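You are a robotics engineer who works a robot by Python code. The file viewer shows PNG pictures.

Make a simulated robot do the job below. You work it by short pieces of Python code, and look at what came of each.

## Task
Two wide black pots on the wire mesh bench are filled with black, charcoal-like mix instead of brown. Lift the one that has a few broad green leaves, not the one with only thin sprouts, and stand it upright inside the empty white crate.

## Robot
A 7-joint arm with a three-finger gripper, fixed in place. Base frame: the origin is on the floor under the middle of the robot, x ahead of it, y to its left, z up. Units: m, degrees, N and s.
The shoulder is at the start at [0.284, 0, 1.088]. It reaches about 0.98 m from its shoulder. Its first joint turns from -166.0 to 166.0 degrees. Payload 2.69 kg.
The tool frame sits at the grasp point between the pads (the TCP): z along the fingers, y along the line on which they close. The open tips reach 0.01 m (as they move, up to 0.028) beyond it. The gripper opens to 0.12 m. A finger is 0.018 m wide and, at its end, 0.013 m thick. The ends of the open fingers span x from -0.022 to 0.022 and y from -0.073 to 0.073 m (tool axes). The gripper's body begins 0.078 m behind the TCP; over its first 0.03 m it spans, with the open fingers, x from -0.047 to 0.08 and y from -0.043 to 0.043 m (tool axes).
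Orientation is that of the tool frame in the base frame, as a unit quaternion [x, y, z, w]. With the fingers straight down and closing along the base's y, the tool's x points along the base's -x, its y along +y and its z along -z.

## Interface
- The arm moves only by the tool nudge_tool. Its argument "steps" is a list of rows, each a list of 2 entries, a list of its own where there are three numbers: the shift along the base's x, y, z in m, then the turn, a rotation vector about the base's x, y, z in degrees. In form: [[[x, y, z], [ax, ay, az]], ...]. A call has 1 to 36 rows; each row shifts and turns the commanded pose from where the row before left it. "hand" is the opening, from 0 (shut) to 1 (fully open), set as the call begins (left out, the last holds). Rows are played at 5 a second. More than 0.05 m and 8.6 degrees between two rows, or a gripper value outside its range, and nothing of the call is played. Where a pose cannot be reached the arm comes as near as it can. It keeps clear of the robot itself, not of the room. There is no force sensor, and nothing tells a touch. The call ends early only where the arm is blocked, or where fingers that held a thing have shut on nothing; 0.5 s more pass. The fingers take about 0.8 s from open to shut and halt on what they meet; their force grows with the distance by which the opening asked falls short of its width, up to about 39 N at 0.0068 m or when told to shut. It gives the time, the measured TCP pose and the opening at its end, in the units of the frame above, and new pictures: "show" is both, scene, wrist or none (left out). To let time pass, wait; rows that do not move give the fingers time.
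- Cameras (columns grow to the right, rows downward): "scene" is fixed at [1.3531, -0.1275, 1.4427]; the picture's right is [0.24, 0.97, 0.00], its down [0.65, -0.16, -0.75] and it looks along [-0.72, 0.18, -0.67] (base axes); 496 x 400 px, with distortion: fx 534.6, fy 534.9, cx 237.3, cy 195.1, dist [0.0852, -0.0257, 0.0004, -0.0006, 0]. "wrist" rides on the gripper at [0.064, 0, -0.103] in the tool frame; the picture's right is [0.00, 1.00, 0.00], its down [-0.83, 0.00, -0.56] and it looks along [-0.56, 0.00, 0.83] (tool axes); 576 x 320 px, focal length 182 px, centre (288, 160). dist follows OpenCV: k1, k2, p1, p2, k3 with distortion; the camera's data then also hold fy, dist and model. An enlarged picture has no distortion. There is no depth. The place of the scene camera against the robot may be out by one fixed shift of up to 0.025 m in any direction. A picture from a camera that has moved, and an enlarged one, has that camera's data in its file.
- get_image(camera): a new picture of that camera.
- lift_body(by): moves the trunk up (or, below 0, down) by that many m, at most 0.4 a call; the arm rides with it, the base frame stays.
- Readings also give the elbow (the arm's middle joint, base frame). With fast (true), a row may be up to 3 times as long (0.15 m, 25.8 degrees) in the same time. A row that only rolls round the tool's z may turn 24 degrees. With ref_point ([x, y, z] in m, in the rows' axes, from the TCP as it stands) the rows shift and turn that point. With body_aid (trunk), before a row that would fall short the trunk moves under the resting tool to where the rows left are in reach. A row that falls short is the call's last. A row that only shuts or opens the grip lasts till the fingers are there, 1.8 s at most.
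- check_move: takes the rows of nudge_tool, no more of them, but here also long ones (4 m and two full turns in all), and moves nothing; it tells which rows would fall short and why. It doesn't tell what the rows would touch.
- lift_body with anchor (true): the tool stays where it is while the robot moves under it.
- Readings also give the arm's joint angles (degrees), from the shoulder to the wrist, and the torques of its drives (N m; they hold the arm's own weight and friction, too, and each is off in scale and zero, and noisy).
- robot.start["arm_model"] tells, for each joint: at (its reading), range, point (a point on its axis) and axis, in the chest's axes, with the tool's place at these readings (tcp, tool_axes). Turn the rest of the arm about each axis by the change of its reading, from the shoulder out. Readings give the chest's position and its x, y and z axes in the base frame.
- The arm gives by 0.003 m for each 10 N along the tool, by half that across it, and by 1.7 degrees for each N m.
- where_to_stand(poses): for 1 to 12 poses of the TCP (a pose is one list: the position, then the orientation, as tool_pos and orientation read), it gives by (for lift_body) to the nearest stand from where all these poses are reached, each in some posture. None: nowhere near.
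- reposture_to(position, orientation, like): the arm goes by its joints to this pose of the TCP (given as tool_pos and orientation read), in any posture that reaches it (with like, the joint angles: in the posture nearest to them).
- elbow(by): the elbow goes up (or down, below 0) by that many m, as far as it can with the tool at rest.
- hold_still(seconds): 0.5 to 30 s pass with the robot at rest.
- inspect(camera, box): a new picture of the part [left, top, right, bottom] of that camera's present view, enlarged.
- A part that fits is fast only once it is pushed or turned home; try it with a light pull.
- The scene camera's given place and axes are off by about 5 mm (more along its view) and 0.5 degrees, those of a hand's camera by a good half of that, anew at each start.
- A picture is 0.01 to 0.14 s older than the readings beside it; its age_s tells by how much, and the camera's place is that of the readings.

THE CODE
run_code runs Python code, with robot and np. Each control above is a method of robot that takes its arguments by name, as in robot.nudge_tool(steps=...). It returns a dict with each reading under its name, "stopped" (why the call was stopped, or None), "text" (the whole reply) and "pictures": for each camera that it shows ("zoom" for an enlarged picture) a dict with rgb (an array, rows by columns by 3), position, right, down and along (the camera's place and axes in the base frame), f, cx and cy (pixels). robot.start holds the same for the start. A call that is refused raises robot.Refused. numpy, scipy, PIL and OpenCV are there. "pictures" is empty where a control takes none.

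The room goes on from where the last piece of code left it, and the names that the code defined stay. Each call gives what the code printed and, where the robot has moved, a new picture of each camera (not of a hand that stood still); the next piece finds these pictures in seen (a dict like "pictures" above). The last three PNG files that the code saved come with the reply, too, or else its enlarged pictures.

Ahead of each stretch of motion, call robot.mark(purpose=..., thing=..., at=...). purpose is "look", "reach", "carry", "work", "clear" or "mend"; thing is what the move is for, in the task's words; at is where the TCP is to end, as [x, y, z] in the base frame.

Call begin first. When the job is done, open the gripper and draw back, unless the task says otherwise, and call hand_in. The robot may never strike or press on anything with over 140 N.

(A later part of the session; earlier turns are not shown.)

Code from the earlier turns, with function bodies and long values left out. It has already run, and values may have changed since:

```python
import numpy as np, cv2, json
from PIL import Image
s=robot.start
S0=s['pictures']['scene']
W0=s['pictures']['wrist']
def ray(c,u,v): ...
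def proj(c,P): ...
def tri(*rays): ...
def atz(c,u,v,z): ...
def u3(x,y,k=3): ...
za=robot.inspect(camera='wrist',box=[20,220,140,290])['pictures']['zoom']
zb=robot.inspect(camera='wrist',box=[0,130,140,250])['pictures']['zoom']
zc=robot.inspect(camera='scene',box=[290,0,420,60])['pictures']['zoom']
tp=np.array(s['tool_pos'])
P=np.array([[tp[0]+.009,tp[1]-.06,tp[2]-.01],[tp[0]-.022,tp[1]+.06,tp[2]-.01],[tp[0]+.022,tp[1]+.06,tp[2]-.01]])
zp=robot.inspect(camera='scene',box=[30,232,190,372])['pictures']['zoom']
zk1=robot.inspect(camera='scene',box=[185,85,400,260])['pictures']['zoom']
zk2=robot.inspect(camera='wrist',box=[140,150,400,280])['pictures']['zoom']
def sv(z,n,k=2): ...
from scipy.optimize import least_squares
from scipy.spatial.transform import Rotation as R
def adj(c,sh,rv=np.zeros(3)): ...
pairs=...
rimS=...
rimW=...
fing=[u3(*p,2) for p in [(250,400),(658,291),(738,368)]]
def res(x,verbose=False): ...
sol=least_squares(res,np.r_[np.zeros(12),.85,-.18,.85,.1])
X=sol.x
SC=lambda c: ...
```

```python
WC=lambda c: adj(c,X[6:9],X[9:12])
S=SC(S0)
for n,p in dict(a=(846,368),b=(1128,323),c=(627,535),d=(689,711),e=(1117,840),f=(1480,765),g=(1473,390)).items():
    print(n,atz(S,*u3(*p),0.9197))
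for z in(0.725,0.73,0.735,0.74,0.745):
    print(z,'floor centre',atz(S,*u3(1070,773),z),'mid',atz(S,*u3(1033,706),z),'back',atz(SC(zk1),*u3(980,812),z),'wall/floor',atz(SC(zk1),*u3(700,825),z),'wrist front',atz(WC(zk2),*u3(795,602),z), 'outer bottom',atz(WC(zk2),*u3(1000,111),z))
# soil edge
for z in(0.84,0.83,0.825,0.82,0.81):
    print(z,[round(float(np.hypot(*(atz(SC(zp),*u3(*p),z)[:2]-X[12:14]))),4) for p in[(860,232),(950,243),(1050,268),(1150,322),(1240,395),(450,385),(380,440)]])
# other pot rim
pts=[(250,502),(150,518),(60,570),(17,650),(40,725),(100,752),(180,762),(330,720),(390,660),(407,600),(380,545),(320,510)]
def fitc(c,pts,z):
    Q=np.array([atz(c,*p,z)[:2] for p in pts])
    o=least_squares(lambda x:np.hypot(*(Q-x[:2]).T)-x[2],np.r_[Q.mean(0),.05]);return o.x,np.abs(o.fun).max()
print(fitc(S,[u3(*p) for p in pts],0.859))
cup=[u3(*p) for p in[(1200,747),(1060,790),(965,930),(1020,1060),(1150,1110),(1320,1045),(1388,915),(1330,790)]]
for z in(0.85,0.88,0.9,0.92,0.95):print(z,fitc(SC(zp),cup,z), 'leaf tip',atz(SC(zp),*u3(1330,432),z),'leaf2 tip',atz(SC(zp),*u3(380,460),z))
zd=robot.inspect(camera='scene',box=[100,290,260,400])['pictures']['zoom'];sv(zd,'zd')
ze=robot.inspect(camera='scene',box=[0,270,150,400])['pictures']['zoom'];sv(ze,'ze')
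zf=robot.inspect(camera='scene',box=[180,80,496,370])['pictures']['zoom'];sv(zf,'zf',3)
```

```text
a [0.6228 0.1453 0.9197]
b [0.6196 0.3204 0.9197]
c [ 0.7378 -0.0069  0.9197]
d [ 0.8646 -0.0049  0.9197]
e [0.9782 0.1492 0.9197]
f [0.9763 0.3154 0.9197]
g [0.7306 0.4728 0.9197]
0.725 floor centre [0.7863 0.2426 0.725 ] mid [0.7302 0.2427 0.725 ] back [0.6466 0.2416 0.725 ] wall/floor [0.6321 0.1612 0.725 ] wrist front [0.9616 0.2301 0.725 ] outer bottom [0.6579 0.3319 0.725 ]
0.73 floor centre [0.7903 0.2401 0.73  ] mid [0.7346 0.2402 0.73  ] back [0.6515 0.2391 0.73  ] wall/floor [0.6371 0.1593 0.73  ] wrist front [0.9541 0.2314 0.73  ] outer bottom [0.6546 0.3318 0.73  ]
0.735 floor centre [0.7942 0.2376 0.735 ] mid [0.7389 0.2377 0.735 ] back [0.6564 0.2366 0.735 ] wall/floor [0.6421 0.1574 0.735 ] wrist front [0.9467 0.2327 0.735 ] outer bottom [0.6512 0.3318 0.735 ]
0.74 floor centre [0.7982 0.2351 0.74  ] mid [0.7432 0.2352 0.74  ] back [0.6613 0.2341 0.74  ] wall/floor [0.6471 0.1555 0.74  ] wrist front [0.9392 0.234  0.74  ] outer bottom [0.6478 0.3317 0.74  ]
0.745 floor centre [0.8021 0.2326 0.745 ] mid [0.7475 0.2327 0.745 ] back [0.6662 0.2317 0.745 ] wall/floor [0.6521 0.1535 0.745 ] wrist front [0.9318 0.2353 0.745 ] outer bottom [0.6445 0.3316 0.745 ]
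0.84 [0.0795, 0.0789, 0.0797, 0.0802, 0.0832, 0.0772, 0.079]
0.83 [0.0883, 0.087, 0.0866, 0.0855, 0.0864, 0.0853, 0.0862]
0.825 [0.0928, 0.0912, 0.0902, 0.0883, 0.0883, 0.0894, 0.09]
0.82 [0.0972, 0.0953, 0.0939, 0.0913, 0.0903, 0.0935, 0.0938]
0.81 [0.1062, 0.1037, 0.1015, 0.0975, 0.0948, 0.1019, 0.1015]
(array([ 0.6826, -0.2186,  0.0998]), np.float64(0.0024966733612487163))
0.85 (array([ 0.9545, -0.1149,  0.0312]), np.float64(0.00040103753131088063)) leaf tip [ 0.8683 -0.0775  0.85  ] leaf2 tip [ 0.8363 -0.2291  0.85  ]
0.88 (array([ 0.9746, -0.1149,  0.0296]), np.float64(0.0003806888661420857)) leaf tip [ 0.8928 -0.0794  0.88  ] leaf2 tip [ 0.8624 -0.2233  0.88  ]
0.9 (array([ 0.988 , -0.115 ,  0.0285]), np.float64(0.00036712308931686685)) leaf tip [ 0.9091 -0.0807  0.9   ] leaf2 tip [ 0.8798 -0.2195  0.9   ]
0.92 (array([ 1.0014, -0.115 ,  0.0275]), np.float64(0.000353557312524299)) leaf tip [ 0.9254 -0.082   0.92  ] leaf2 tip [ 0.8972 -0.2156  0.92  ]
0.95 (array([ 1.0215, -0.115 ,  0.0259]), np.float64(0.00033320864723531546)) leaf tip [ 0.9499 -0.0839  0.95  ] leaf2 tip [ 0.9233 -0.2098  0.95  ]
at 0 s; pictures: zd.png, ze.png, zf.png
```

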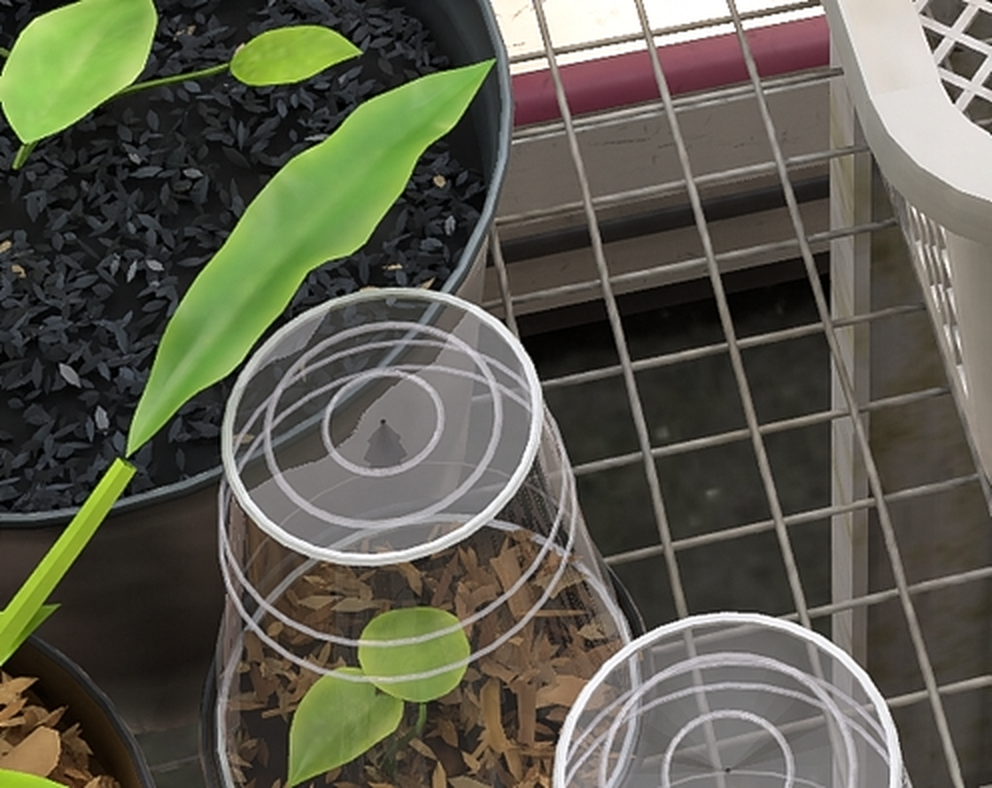

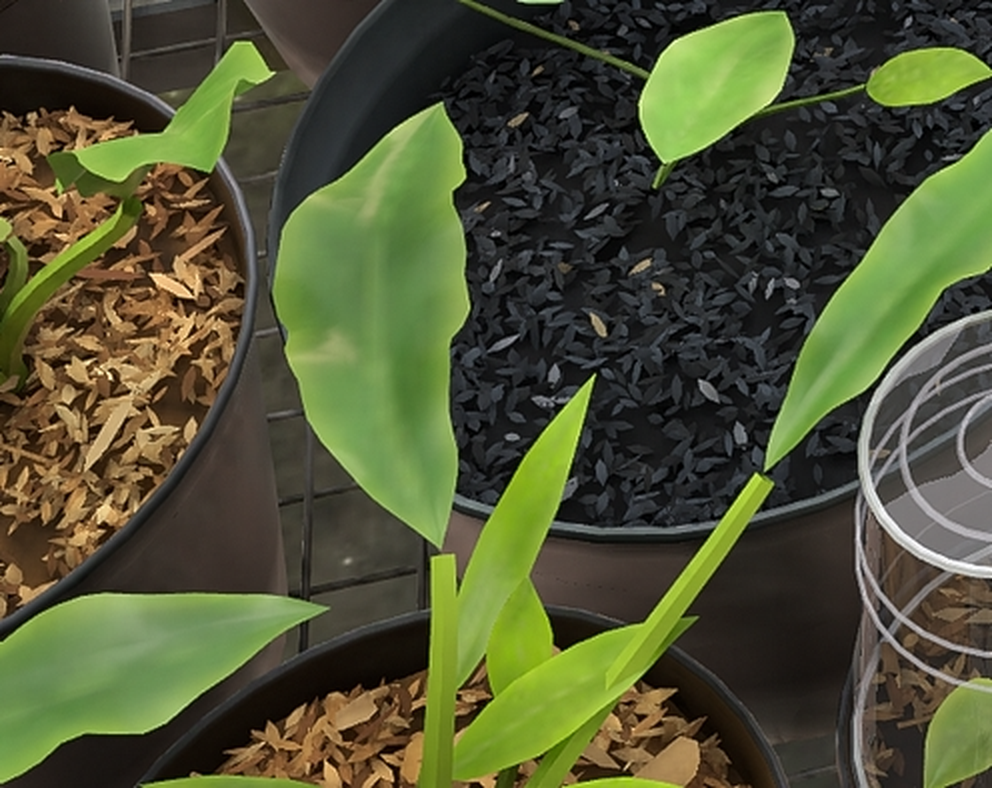

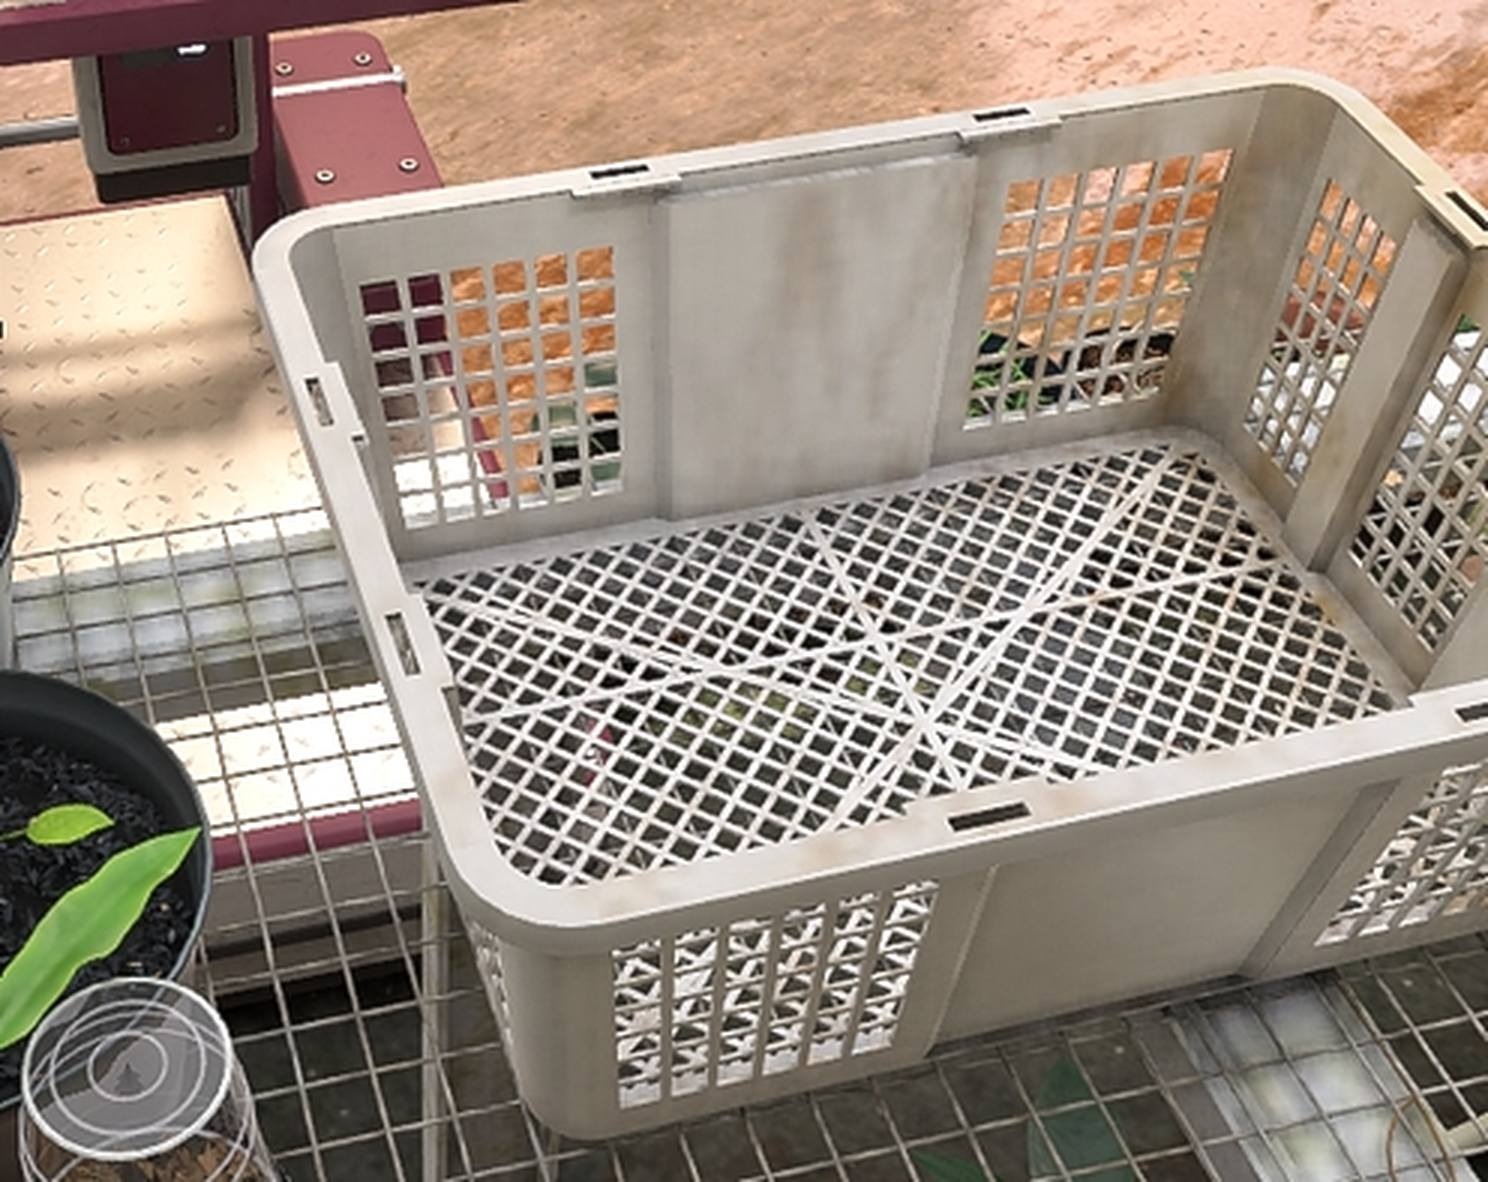

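```python
def rows_from(path,rots=None):
    path=np.array(path);out=[]
    for i in range(1,len(path)):
        rv=np.zeros(3) if rots is None else (rots[i]*rots[i-1].inv()).as_rotvec(degrees=True)
        out.append([(path[i]-path[i-1]).tolist(),rv.tolist()])
    return out
def ease(n):
    t=np.linspace(0,1,n+1);return 0.5-0.5*np.cos(np.pi*t)
def bez(cp,n):
    from math import comb
    cp=np.array(cp,float);k=len(cp)-1;t=np.linspace(0,1,400)[:,None]
    B=sum(comb(k,i)*t**i*(1-t)**(k-i)*cp[i] for i in range(k+1))
    L=np.r_[0,np.cumsum(np.linalg.norm(np.diff(B,axis=0),axis=1))]
    e=ease(n)*L[-1]
    return np.stack([np.interp(e,L,B[:,j]) for j in range(3)],1)
from scipy.spatial.transform import Slerp
def slerp(a,b,n): return Slerp([0,1],R.concatenate([a,b]))(np.clip(ease(n),0,1))
Rdown=R.from_quat([0,1,0,0])
ang=125
C=X[12:14].copy();rr=X[15]
rad=np.array([np.cos(np.radians(ang)),np.sin(np.radians(ang))])
G=np.r_[C+rad*(rr-0.002),X[14]]
Rg=R.from_euler('z',ang-90,degrees=True)*Rdown
pre=np.r_[G[:2],0.97]
path=bez([tp,tp+[.1,-.12,.05],pre+[-.03,.04,.11],pre],22)
print(path)
rows=rows_from(path,slerp(R.from_quat(s['orientation']),Rg,22))
print(robot.check_move(steps=rows+[[[0,0,-.11],[0,0,0]],[[0,0,.25],[0,0,0]],[[-.07,.4,0],[0,0,0]],[[0,0,-.25],[0,0,0]]])['text'])
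```

```text
[[ 0.4724  0.3258  0.9946]
 [ 0.4742  0.3237  0.9955]
 [ 0.4795  0.3173  0.998 ]
 [ 0.4883  0.3068  1.002 ]
 [ 0.5004  0.2922  1.007 ]
 [ 0.5157  0.2739  1.0127]
 [ 0.5338  0.2522  1.0187]
 [ 0.5544  0.2276  1.0246]
 [ 0.5771  0.2004  1.0302]
 [ 0.6014  0.1712  1.0351]
 [ 0.6269  0.1407  1.0389]
 [ 0.6529  0.1094  1.0414]
 [ 0.679   0.0781  1.0424]
 [ 0.7045  0.0474  1.0415]
 [ 0.7288  0.0181  1.0385]
 [ 0.7514 -0.0093  1.0332]
 [ 0.7716 -0.0338  1.0255]
 [ 0.7887 -0.0547  1.0155]
 [ 0.8022 -0.0713  1.0036]
 [ 0.8116 -0.0831  0.9911]
 [ 0.8172 -0.0902  0.9801]
 [ 0.8199 -0.0937  0.9726]
 [ 0.8207 -0.0947  0.97  ]]
every row is in reach
at 0 s; pictures: scene, wrist
```

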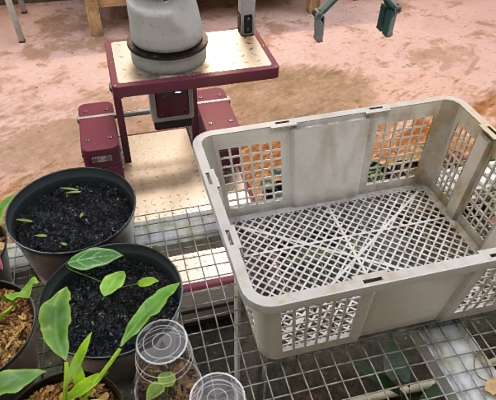

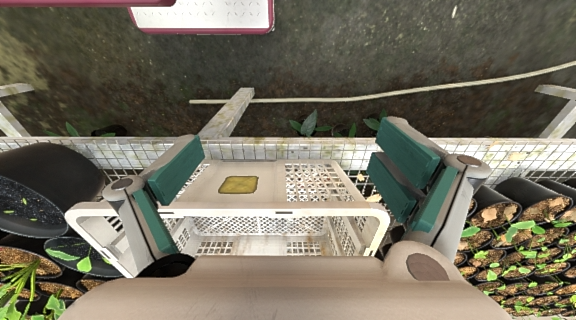

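```python
robot.mark(purpose='reach',thing='wide black pot with broad green leaves',at=G.tolist())
r=robot.nudge_tool(steps=rows,hand=0.3,show='both');print(r['text'])
W1=r['pictures']['wrist'];S1=r['pictures']['scene']
sv(W1,'w1',3)
w1z=robot.inspect(camera='wrist',box=[130,60,370,230])['pictures']['zoom'];sv(w1z,'w1z',3)
s1z=robot.inspect(camera='scene',box=[90,130,250,290])['pictures']['zoom'];sv(s1z,'s1z',2)
```

```text
time_s: 5.5
tool_pos: [0.8221, -0.0941, 0.9708]
orientation: [-0.301, 0.953, 0.001, 0.0]
width: 0.036
joint angles: [-0.1, 34.1, -14.4, 95.0, 10.3, 52.2, -53.0]
joint torques: [0.48, -25.57, -2.53, -8.06, -0.14, -0.08, 0.22]
elbow: [0.534, -0.0086, 1.3912]
joints allow a turn about the tool's z of: [260.0, -170.0]
trunk travel left (down, up): [-0.385, 0.201]
chest position: [0.2836, 0.0002, 1.0851]
chest axes: [[1.0, 0.0, -0.0011], [0.0, 1.0, -0.0001], [0.0011, 0.0001, 1.0]]
at 5 s; pictures: scene, wrist, w1.png, w1z.png, s1z.png
```

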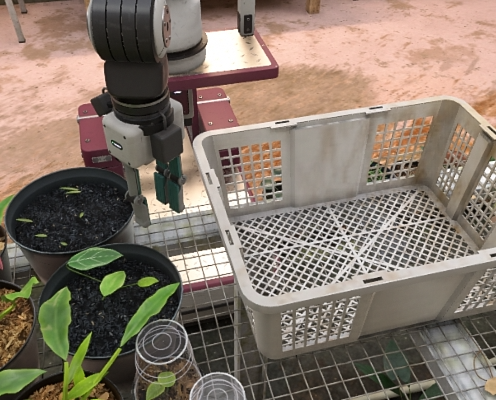

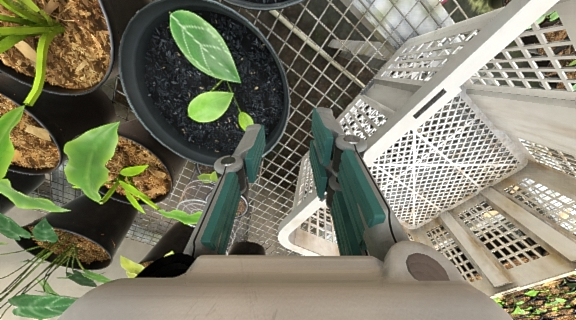

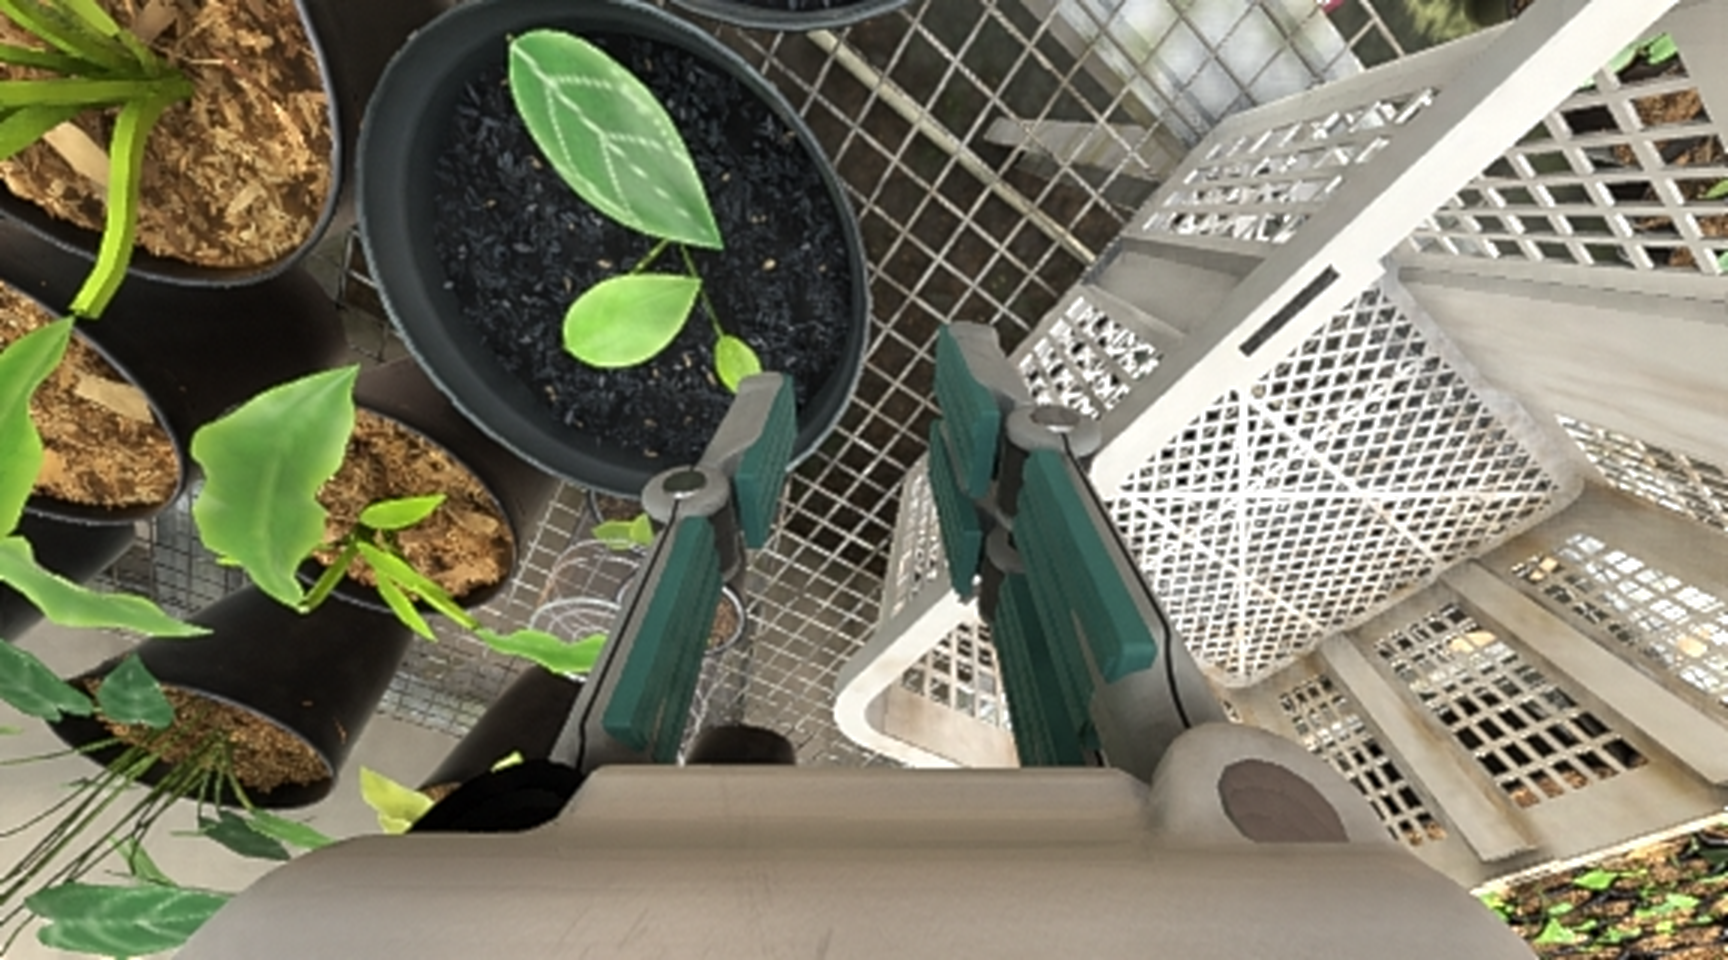

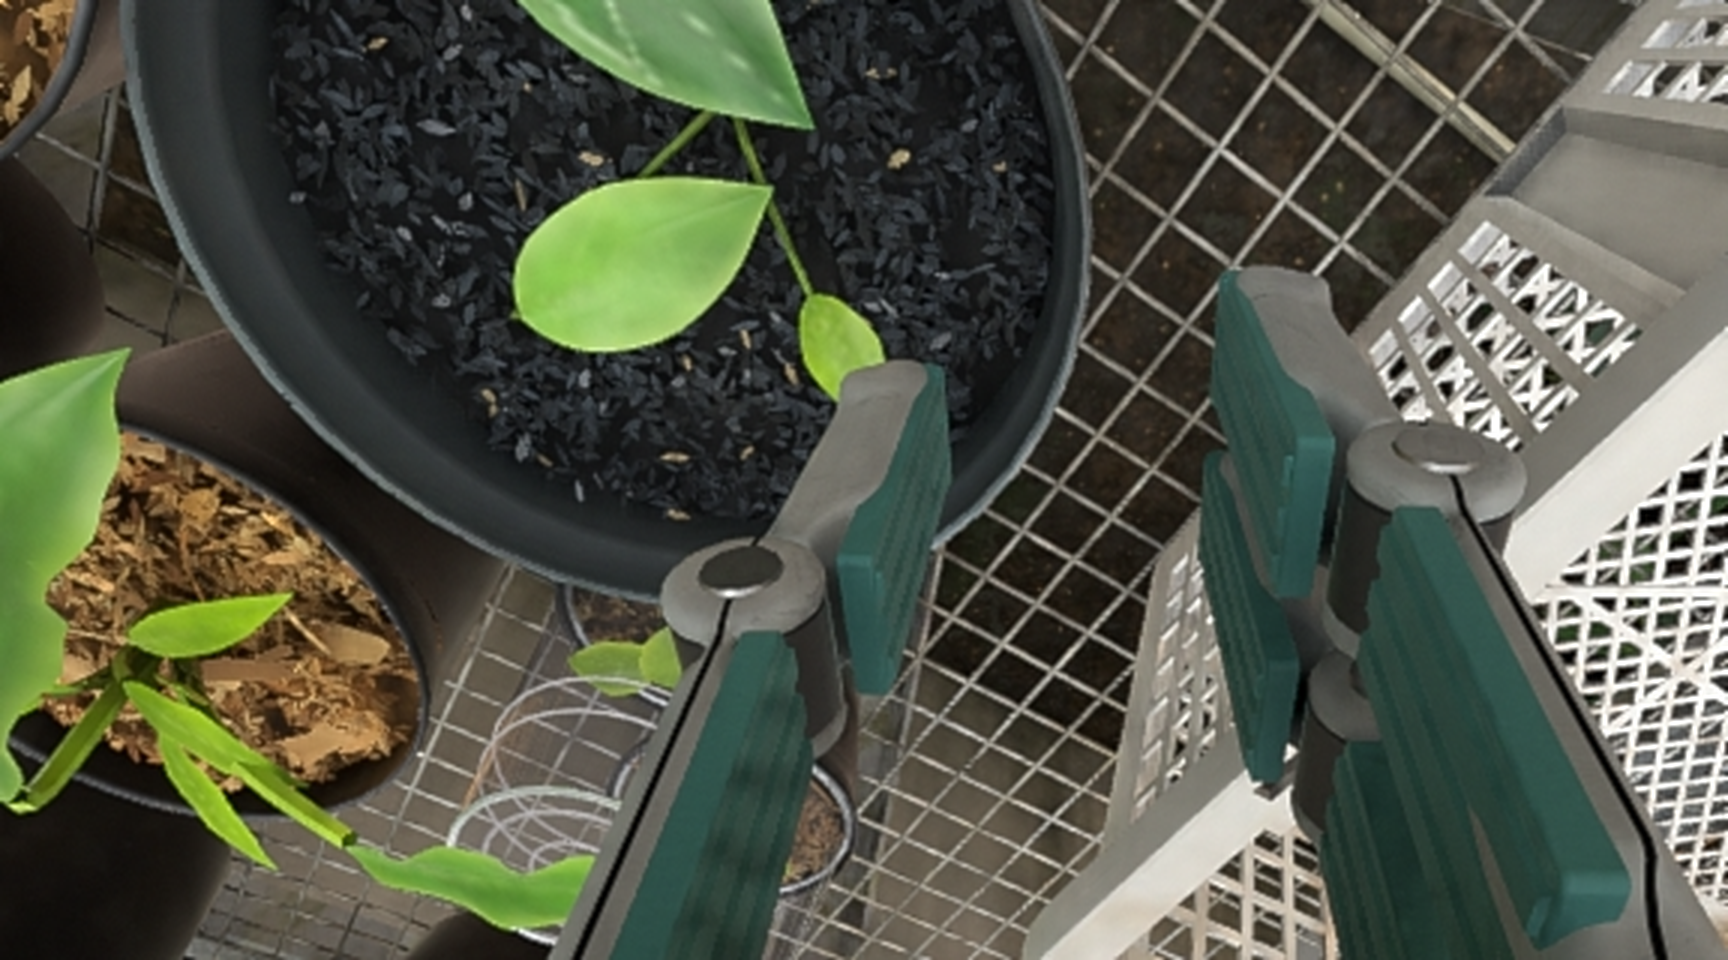

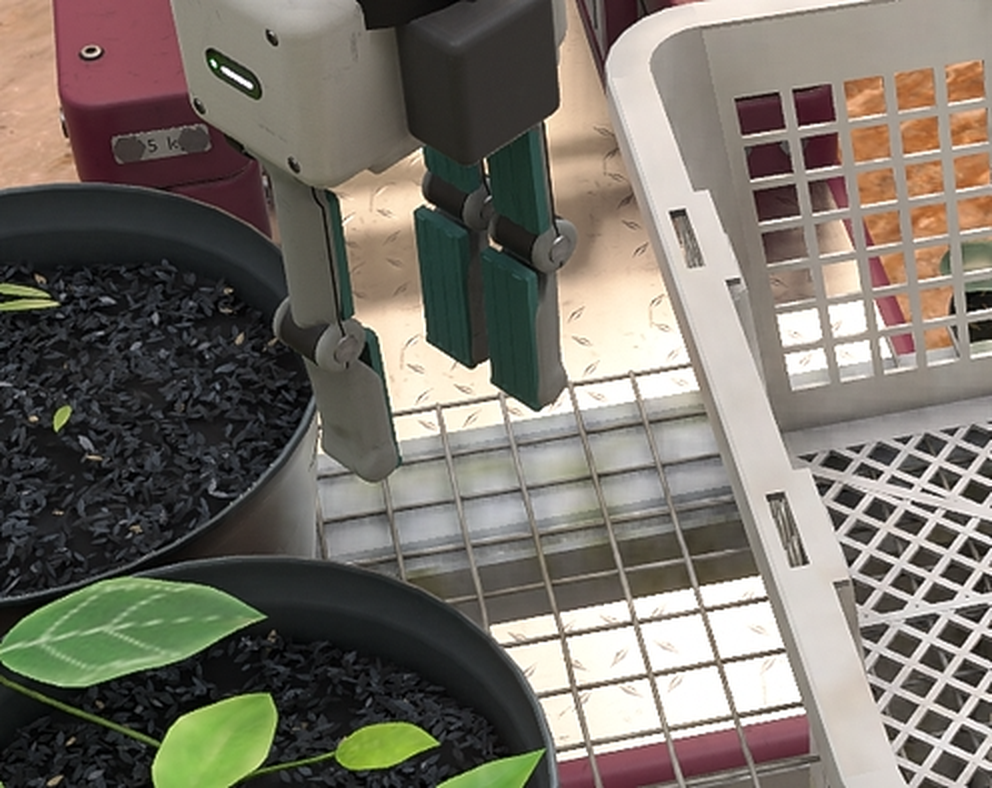

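```python
R0=R.from_quat(s['orientation']);R1=R.from_quat(r['orientation']);p1=np.array(r['tool_pos'])
for c in (za,zb,zk2,W0): c['Rt']=R0
for c in (W1,w1z): c['Rt']=R1
def A(c,x):
    if 'Rt' in c: return adj(c,c['Rt'].apply(x[6:9]),c['Rt'].apply(x[9:12]))
    return adj(c,x[:3],x[3:6])
groups={k:list(v) for k,v in pairs.items()}
groups['tip'].append((w1z,u3(812,127)))
groups['leafbase'].append((W1,u3(513,39)))
groups['smallbase'].append((w1z,u3(810,296)))
groups['slotL2']=[(zk1,u3(319,1029)),(W1,u3(1289,311))]
groups['nleaf']=[(zp,u3(380,460)),(w1z,u3(130,349))]
groups['nleaf_small']=[(zp,u3(592,836)),(w1z,u3(292,595))]
groups['nstem']=[(zp,u3(826,982)),(w1z,u3(349,840))]
groups['floorc']=[(zf,u3(926,722)),(W1,u3(1243,495))]
rimW1=[u3(*p) for p in[(127,50),(150,170),(215,300),(300,405),(400,490),(520,560),(620,595),(960,522),(1030,440),(1075,340),(1088,230),(1075,110),(1035,15)]]
rimW1b=[u3(*p) for p in[(375,100),(420,32),(700,38),(770,95)]]
def res2(x,verbose=False):
    cx,cy,cz,r_=x[12:16]
    out=list(x[:3]/0.014)+list(x[3:6]/np.radians(.4))+list(x[6:9]/0.002)+list(x[9:12]/np.radians(.25))
    for n,g in groups.items():
        p,e=tri(*[ray(A(c,x),*q) for c,q in g])
        for c,q in g:
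            cc=A(c,x);out+=list((proj(cc,p)[0]-q)/cc['f']*np.linalg.norm(p-cc['position'])/0.0008)
        if verbose: print(n,p,np.array(e))
    out+=list(((proj(A(zc,x),P)-np.array(fing))/4).ravel())
    for c,pts in((zp,rimS),(za,rimW),(w1z,rimW1),(W1,rimW1b)):
        cc=A(c,x);e=[np.hypot(*(atz(cc,*p,cz)[:2]-[cx,cy]))-r_ for p in pts]
        if verbose: print(np.array(e))
        out+=list(np.array(e)/0.001)
    return np.array(out)
sol=least_squares(res2,np.r_[X[:6],np.zeros(6),X[12:]]);X2=sol.x;print(X2);res2(X2,True)
print('sd',np.sqrt(np.diag(np.linalg.inv(sol.jac.T@sol.jac))))
for n,a,b in[('chip1',(485,483),(377,44)),('chip2',(655,688),(489,402)),('chip3',(597,768),(489,402)),('chip4',(1255,594),(900,158)),('chip5',(1192,712),(675,457))]:
    print(n,tri(ray(A(zp,X2),*u3(*a)),ray(A(w1z,X2),*u3(*b))))
# fingertips
for n,a,b in[('near outer',(427,341),(1222,272))]:
    p,e=tri(ray(A(s1z,X2),*u3(*a,2)),ray(A(w1z,X2),*u3(*b)));print(n,R1.inv().apply(p-p1),e)
print(proj(A(s1z,X2),p1+R1.apply([[.022,.018,.027],[-.022,.018,.027],[-.009,-.018,.027]]))*2)
print(proj(A(w1z,X2),p1+R1.apply([[.022,.018,.027],[.009,-.018,.027]]))*3)
for z in(0.845,0.84,0.835,0.83,0.825,0.82):
    print(z,[round(float(np.hypot(*(atz(A(w1z,X2),*u3(*p),z)[:2]-X2[12:14]))),4) for p in[(270,50),(290,190),(350,300),(480,420),(580,495),(680,520)]],[round(float(np.hypot(*(atz(A(zp,X2),*u3(*p),z)[:2]-X2[12:14]))),4) for p in[(860,232),(950,243),(1050,268),(1150,322),(450,385)]])
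```

```text
[ 0.0027  0.0013 -0.0524 -0.0102  0.0566 -0.0272 -0.0091 -0.0062  0.0049
  0.0358 -0.0026 -0.0119  0.8785 -0.172   0.8757  0.0892]
slot2 [0.6248 0.3126 0.9194] [0.0008 0.0008]
slot1R [0.6277 0.1539 0.9247] [0.0005 0.0005]
slotL [ 0.7473 -0.0107  0.9277] [0.0007 0.0007]
tip [ 0.8344 -0.1493  0.8941] [0.0018 0.0017 0.0026]
leafbase [ 0.8205 -0.22    0.8889] [0.0016 0.0023 0.0026]
smallbase [ 0.8696 -0.1374  0.8736] [0.0017 0.0028 0.0027]
win_bl [0.6462 0.3059 0.7685] [0.0008 0.0008]
win2_br [0.6491 0.1404 0.7745] [0.0006 0.0006]
slotL2 [0.7446 0.0281 0.8239] [0.0218 0.0218]
nleaf [ 0.906  -0.2122  0.9346] [0.0004 0.0004]
nleaf_small [ 0.9609 -0.191   0.9155] [0. 0.]
nstem [ 1.0031 -0.1623  0.9302] [0.001 0.001]
floorc [0.8068 0.2088 0.7534] [0.0079 0.0079]
[ 0.0037  0.0034  0.0027  0.002   0.0009  0.0001  0.0003  0.0008  0.0011
  0.0018  0.0028  0.0025  0.0013  0.0002 -0.0013 -0.004  -0.0033 -0.0009
  0.0007]
[-0.0004 -0.0001  0.0005  0.0026  0.0058  0.0083  0.0013  0.0031  0.0057
  0.0047  0.0004 -0.0001  0.0004  0.0018]
[-0.0012 -0.0002 -0.0005 -0.0015 -0.0025 -0.0027 -0.0026 -0.0049 -0.0048
 -0.0037 -0.0033 -0.0025 -0.0034]
[-0.0026 -0.0026 -0.005  -0.0051]
sd [0.0025 0.0023 0.0035 0.0027 0.0041 0.0025 0.0017 0.0013 0.0014 0.0017
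 0.0015 0.0017 0.0017 0.0013 0.0018 0.0003]
chip1 (array([ 0.8671, -0.2104,  0.8883]), [0.004729047335834647, 0.004729047335834644])
chip2 (array([ 0.9176, -0.1822,  0.8905]), [0.0022039847336360226, 0.0022039847336360317])
chip3 (array([ 0.9238, -0.1881,  0.883 ]), [0.005955513771444098, 0.005955513771444044])
chip4 (array([ 0.8557, -0.1192,  0.8131]), [0.021757650960544016, 0.021757650960544016])
chip5 (array([ 0.9231, -0.1302,  0.869 ]), [0.01741520305933437, 0.01741520305933433])
near outer [0.0177 0.0097 0.0202] [0.0031032342983627033, 0.003103234298362718]
[[430.2434 343.468 ]
 [547.8267 408.7543]
 [412.6982 461.3082]]
[[1311.369   232.4416]
 [1012.8604  329.0301]]
0.845 [0.0846, 0.0876, 0.0875, 0.0832, 0.0866, 0.0837] [0.0924, 0.0905, 0.0889, 0.0861, 0.0868]
0.84 [0.088, 0.0916, 0.0917, 0.0875, 0.0907, 0.0873] [0.0974, 0.0952, 0.0931, 0.0894, 0.0916]
0.835 [0.0914, 0.0956, 0.096, 0.0917, 0.0948, 0.091] [0.1024, 0.0999, 0.0973, 0.0929, 0.0964]
0.83 [0.0949, 0.0997, 0.1003, 0.096, 0.0989, 0.0946] [0.1075, 0.1046, 0.1016, 0.0965, 0.1012]
0.825 [0.0984, 0.1037, 0.1046, 0.1002, 0.1031, 0.0984] [0.1125, 0.1094, 0.106, 0.1002, 0.1061]
0.82 [0.102, 0.1078, 0.1088, 0.1045, 0.1072, 0.1021] [0.1176, 0.1143, 0.1104, 0.104, 0.111]
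at 5 s; pictures: none, as the robot has not moved
```

```python
print(atz(W1,*u3(1289,311),.9197),atz(W1,*u3(1243,495),.741))
print({a:b for a,b in W1.items() if a not in('rgb','Rt')},{a:b for a,b in w1z.items() if a not in('rgb','Rt')})
groups.pop('slotL2');fc=groups.pop('floorc')
sol=least_squares(res2,np.r_[X[:6],np.zeros(6),X[12:]],loss='soft_l1');X2=sol.x;print(X2);res2(X2,True)
print('sd',np.sqrt(np.diag(np.linalg.inv(sol.jac.T@sol.jac))))
```

```text
[ 0.7362 -0.0082  0.9197] [0.7973 0.2349 0.741 ]
{'position': array([ 0.7677, -0.1319,  1.0733]), 'right': array([-0.5753,  0.818 ,  0.0012]), 'down': array([0.6802, 0.4774, 0.5562]), 'along': array([ 0.4543,  0.3208, -0.8311]), 'f': 181.6, 'cx': 288.0, 'cy': 160.0, 'age_s': 0.043} {'position': array([ 0.7677, -0.1319,  1.0733]), 'right': array([-0.5753,  0.818 ,  0.0012]), 'down': array([0.6802, 0.4774, 0.5562]), 'along': array([ 0.4543,  0.3208, -0.8311]), 'f': 341.8, 'cx': 359.5, 'cy': 188.2, 'age_s': 0.043}
[-0.0003  0.0092  0.0007 -0.0007 -0.0037 -0.0022  0.     -0.0012  0.0001
 -0.0003 -0.0061  0.0029  0.8738 -0.1721  0.8581  0.094 ]
slot2 [0.6216 0.3196 0.9196] [0.0002 0.0002]
slot1R [0.6225 0.1576 0.9195] [0.0003 0.0003]
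slotL [ 0.7384 -0.008   0.9192] [0.0001 0.0001]
tip [ 0.8265 -0.1499  0.8789] [0.0001 0.0003 0.0002]
leafbase [ 0.8121 -0.2267  0.8692] [0.0004 0.0005 0.0005]
smallbase [ 0.8636 -0.1368  0.8585] [0.0002 0.0003 0.0003]
win_bl [0.6471 0.3182 0.7603] [0. 0.]
win2_br [0.6484 0.1472 0.7602] [0.0003 0.0003]
nleaf [ 0.9018 -0.2174  0.9239] [0. 0.]
nleaf_small [ 0.9592 -0.1938  0.9044] [0. 0.]
nstem [ 1.0021 -0.1629  0.922 ] [0. 0.]
[ 0.0001  0.0002  0.0002  0.0003  0.     -0.0003 -0.0001 -0.0001 -0.0003
 -0.0001  0.0005  0.0004  0.0003  0.      0.0003  0.0001 -0.0005  0.0003
  0.0004]
[-0.0004  0.0005  0.0001 -0.0003 -0.0003 -0.0005 -0.0004 -0.0008  0.0008
  0.0004 -0.0014 -0.0003  0.0001  0.0002]
[ 0.0002  0.0008  0.0002 -0.0006 -0.0012 -0.0005  0.0006 -0.0004 -0.0004
  0.0004  0.0006  0.0014  0.0003]
[-0.0001  0.0006 -0.0012 -0.0015]
sd [0.0031 0.0026 0.0042 0.003  0.0049 0.0027 0.0018 0.0016 0.0015 0.0023
 0.0018 0.0019 0.0019 0.0015 0.002  0.0003]
at 5 s; pictures: none, as the robot has not moved
```

```python
for z in(0.84,0.835,0.83,0.825,0.82):
    print(z,[round(float(np.hypot(*(atz(A(w1z,X2),*u3(*p),z)[:2]-X2[12:14]))),4) for p in[(270,50),(290,190),(350,300),(480,420),(580,495),(680,520)]],[round(float(np.hypot(*(atz(A(zp,X2),*u3(*p),z)[:2]-X2[12:14]))),4) for p in[(860,232),(950,243),(1050,268),(1150,322),(450,385)]])
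cs=[(485,483),(655,688),(597,768),(1255,594),(1192,712),(680,716),(562,352),(905,392),(860,233),(513,415),(548,688)]
cw=[(377,44),(489,402),(900,158),(675,457),(591,159),(521,195),(880,73),(1000,167),(680,515),(748,453),(746,340)]
for a in cs:
    for b in cw:
        p,e=tri(ray(A(zp,X2),*u3(*a)),ray(A(w1z,X2),*u3(*b)))
        if e[0]<.0008 and .81<p[2]<.85: print(a,b,p,e[0])
p,e=tri(ray(A(s1z,X2),*u3(427,341,2)),ray(A(w1z,X2),*u3(1222,272)));print('tip',R1.inv().apply(p-p1),e)
p,e=tri(ray(A(s1z,X2),*u3(414,210,2)),ray(A(w1z,X2),*u3(1300,440)));print('pad top',R1.inv().apply(p-p1),e)
print(proj(A(s1z,X2),p1+R1.apply([[.022,.018,.027],[-.022,.018,.027],[-.009,-.018,.027]]))*2)
print(proj(A(w1z,X2),p1+R1.apply([[.022,.018,.027],[.009,-.018,.027]]))*3)
print('big nleaf base',tri(ray(A(zp,X2),*u3(378,1080)),ray(A(W1,X2),*u3(300,605))))
print('big nleaf left',tri(ray(A(zp,X2),*u3(160,630)),ray(A(W1,X2),*u3(195,435))))
o,d=ray(A(zp,X2),*u3(1330,432))
for z in (.9,.92,.93,.94,.95,.96,.98):
    q=o+d*(z-o[2])/d[2];print(z,q,proj(A(w1z,X2),q)*3, 'cup',fitc(A(zp,X2),cup,z)[0],atz(A(w1z,X2),*u3(540,790),z))
```

```text
0.84 [0.0802, 0.081, 0.0798, 0.076, 0.0812, 0.0805] [0.0789, 0.0784, 0.0792, 0.08, 0.0766]
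0.835 [0.0832, 0.0846, 0.0838, 0.08, 0.0851, 0.0839] [0.0832, 0.0824, 0.0826, 0.0825, 0.0806]
0.83 [0.0862, 0.0882, 0.0877, 0.084, 0.089, 0.0874] [0.0876, 0.0864, 0.0861, 0.0852, 0.0846]
0.825 [0.0893, 0.0919, 0.0917, 0.0881, 0.0929, 0.0909] [0.0921, 0.0905, 0.0897, 0.088, 0.0887]
0.82 [0.0924, 0.0956, 0.0957, 0.0921, 0.0968, 0.0944] [0.0965, 0.0947, 0.0934, 0.0909, 0.0929]
(655, 688) (591, 159) [ 0.8767 -0.193   0.8272] 0.0002371091081112545
(597, 768) (521, 195) [ 0.8923 -0.2026  0.8302] 0.00015810570927572275
(905, 392) (880, 73) [ 0.8235 -0.1476  0.8258] 0.0001754926842878996
tip [0.0235 0.0175 0.0279] [5.5725979345415134e-05, 5.5725979345384424e-05]
pad top [ 0.0234  0.0192 -0.0189] [9.76334741196523e-06, 9.763347412104054e-06]
[[430.91   339.6278]
 [541.263  410.6059]
 [410.8625 459.3741]]
[[1225.0677  284.6852]
 [ 952.5095  379.0283]]
big nleaf base (array([ 1.01  , -0.2172,  0.933 ]), [0.0003098574412256137, 0.00030985744122560154])
big nleaf left (array([ 0.9374, -0.2437,  0.9392]), [6.0157645934050286e-05, 6.015764593410001e-05])
0.9 [ 0.9105 -0.0828  0.9   ] [[893.4337 669.4632]] cup [ 0.9896 -0.1172  0.0286] [ 0.9916 -0.1342  0.9   ]
0.92 [ 0.9268 -0.0841  0.92  ] [[835.8829 777.2383]] cup [ 1.0029 -0.1173  0.0275] [ 0.9658 -0.134   0.92  ]
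0.93 [ 0.9349 -0.0847  0.93  ] [[805.1602 834.7726]] cup [ 1.0096 -0.1173  0.027 ] [ 0.9529 -0.134   0.93  ]
0.94 [ 0.9431 -0.0854  0.94  ] [[773.0194 894.9625]] cup [ 1.0163 -0.1173  0.0265] [ 0.94   -0.1339  0.94  ]
0.95 [ 0.9512 -0.086   0.95  ] [[739.3601 957.9962]] cup [ 1.023  -0.1173  0.026 ] [ 0.9272 -0.1338  0.95  ]
0.96 [ 0.9593 -0.0867  0.96  ] [[ 704.072 1024.08 ]] cup [ 1.0297 -0.1174  0.0254] [ 0.9143 -0.1337  0.96  ]
0.98 [ 0.9756 -0.088   0.98  ] [[ 628.1126 1166.3289]] cup [ 1.043  -0.1174  0.0244] [ 0.8885 -0.1336  0.98  ]
at 5 s; pictures: none, as the robot has not moved
```

```python
def overlay(c,circles,name,k=3,gamma=0.6):
    im=(255*(c['rgb']/255.)**gamma).astype(np.uint8)
    im=cv2.resize(im,None,fx=k,fy=k,interpolation=cv2.INTER_CUBIC)
    t=np.linspace(0,2*np.pi,120)
    for (x,y,z,rad_,col) in circles:
        Q=np.stack([x+rad_*np.cos(t),y+rad_*np.sin(t),0*t+z],1)
        for q in (proj(A(c,X2),Q)+.5)*k-.5:
            if abs(q).max()<5000: cv2.circle(im,(int(q[0]),int(q[1])),2,col,-1)
    Image.fromarray(im).save(name+'.png')
cx,cy,cz,rr=X2[12:16]
cols=[(255,0,0),(0,255,0),(0,255,255),(255,255,0),(255,0,255)]
circ=[(cx,cy,cz-h,rr+.0005-h*np.tan(np.radians(10)),cols[i]) for i,h in enumerate([0,.03,.06,.09,.123])]
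overlay(zp,circ,'o1');overlay(w1z,circ[:1],'o2',gamma=.5)
# other pot
ptsW=[u3(*p,2) for p in[(5,245),(120,298),(240,370),(330,455),(361,515),(330,558),(240,574),(120,562),(5,532)]]
ptsS=[u3(*p) for p in pts]
o=least_squares(lambda x:[np.hypot(*(atz(A(c,X2),*p,x[2])[:2]-x[:2]))-x[3] for c,pp in((zb,ptsW),(S0,ptsS)) for p in pp],[.68,-.22,.86,.1]);print(o.x,np.abs(o.fun).max())
O=o.x
overlay(zb,[(O[0],O[1],O[2]-h,O[3]+.0005-h*np.tan(np.radians(10)),cols[i]) for i,h in enumerate([0,.03,.06,.09,O[2]-.735])],'o3',k=2)
```

```text
[ 0.6825 -0.2214  0.8583  0.0995] 0.003616126112065174
at 5 s; pictures: o1.png, o2.png, o3.png
```

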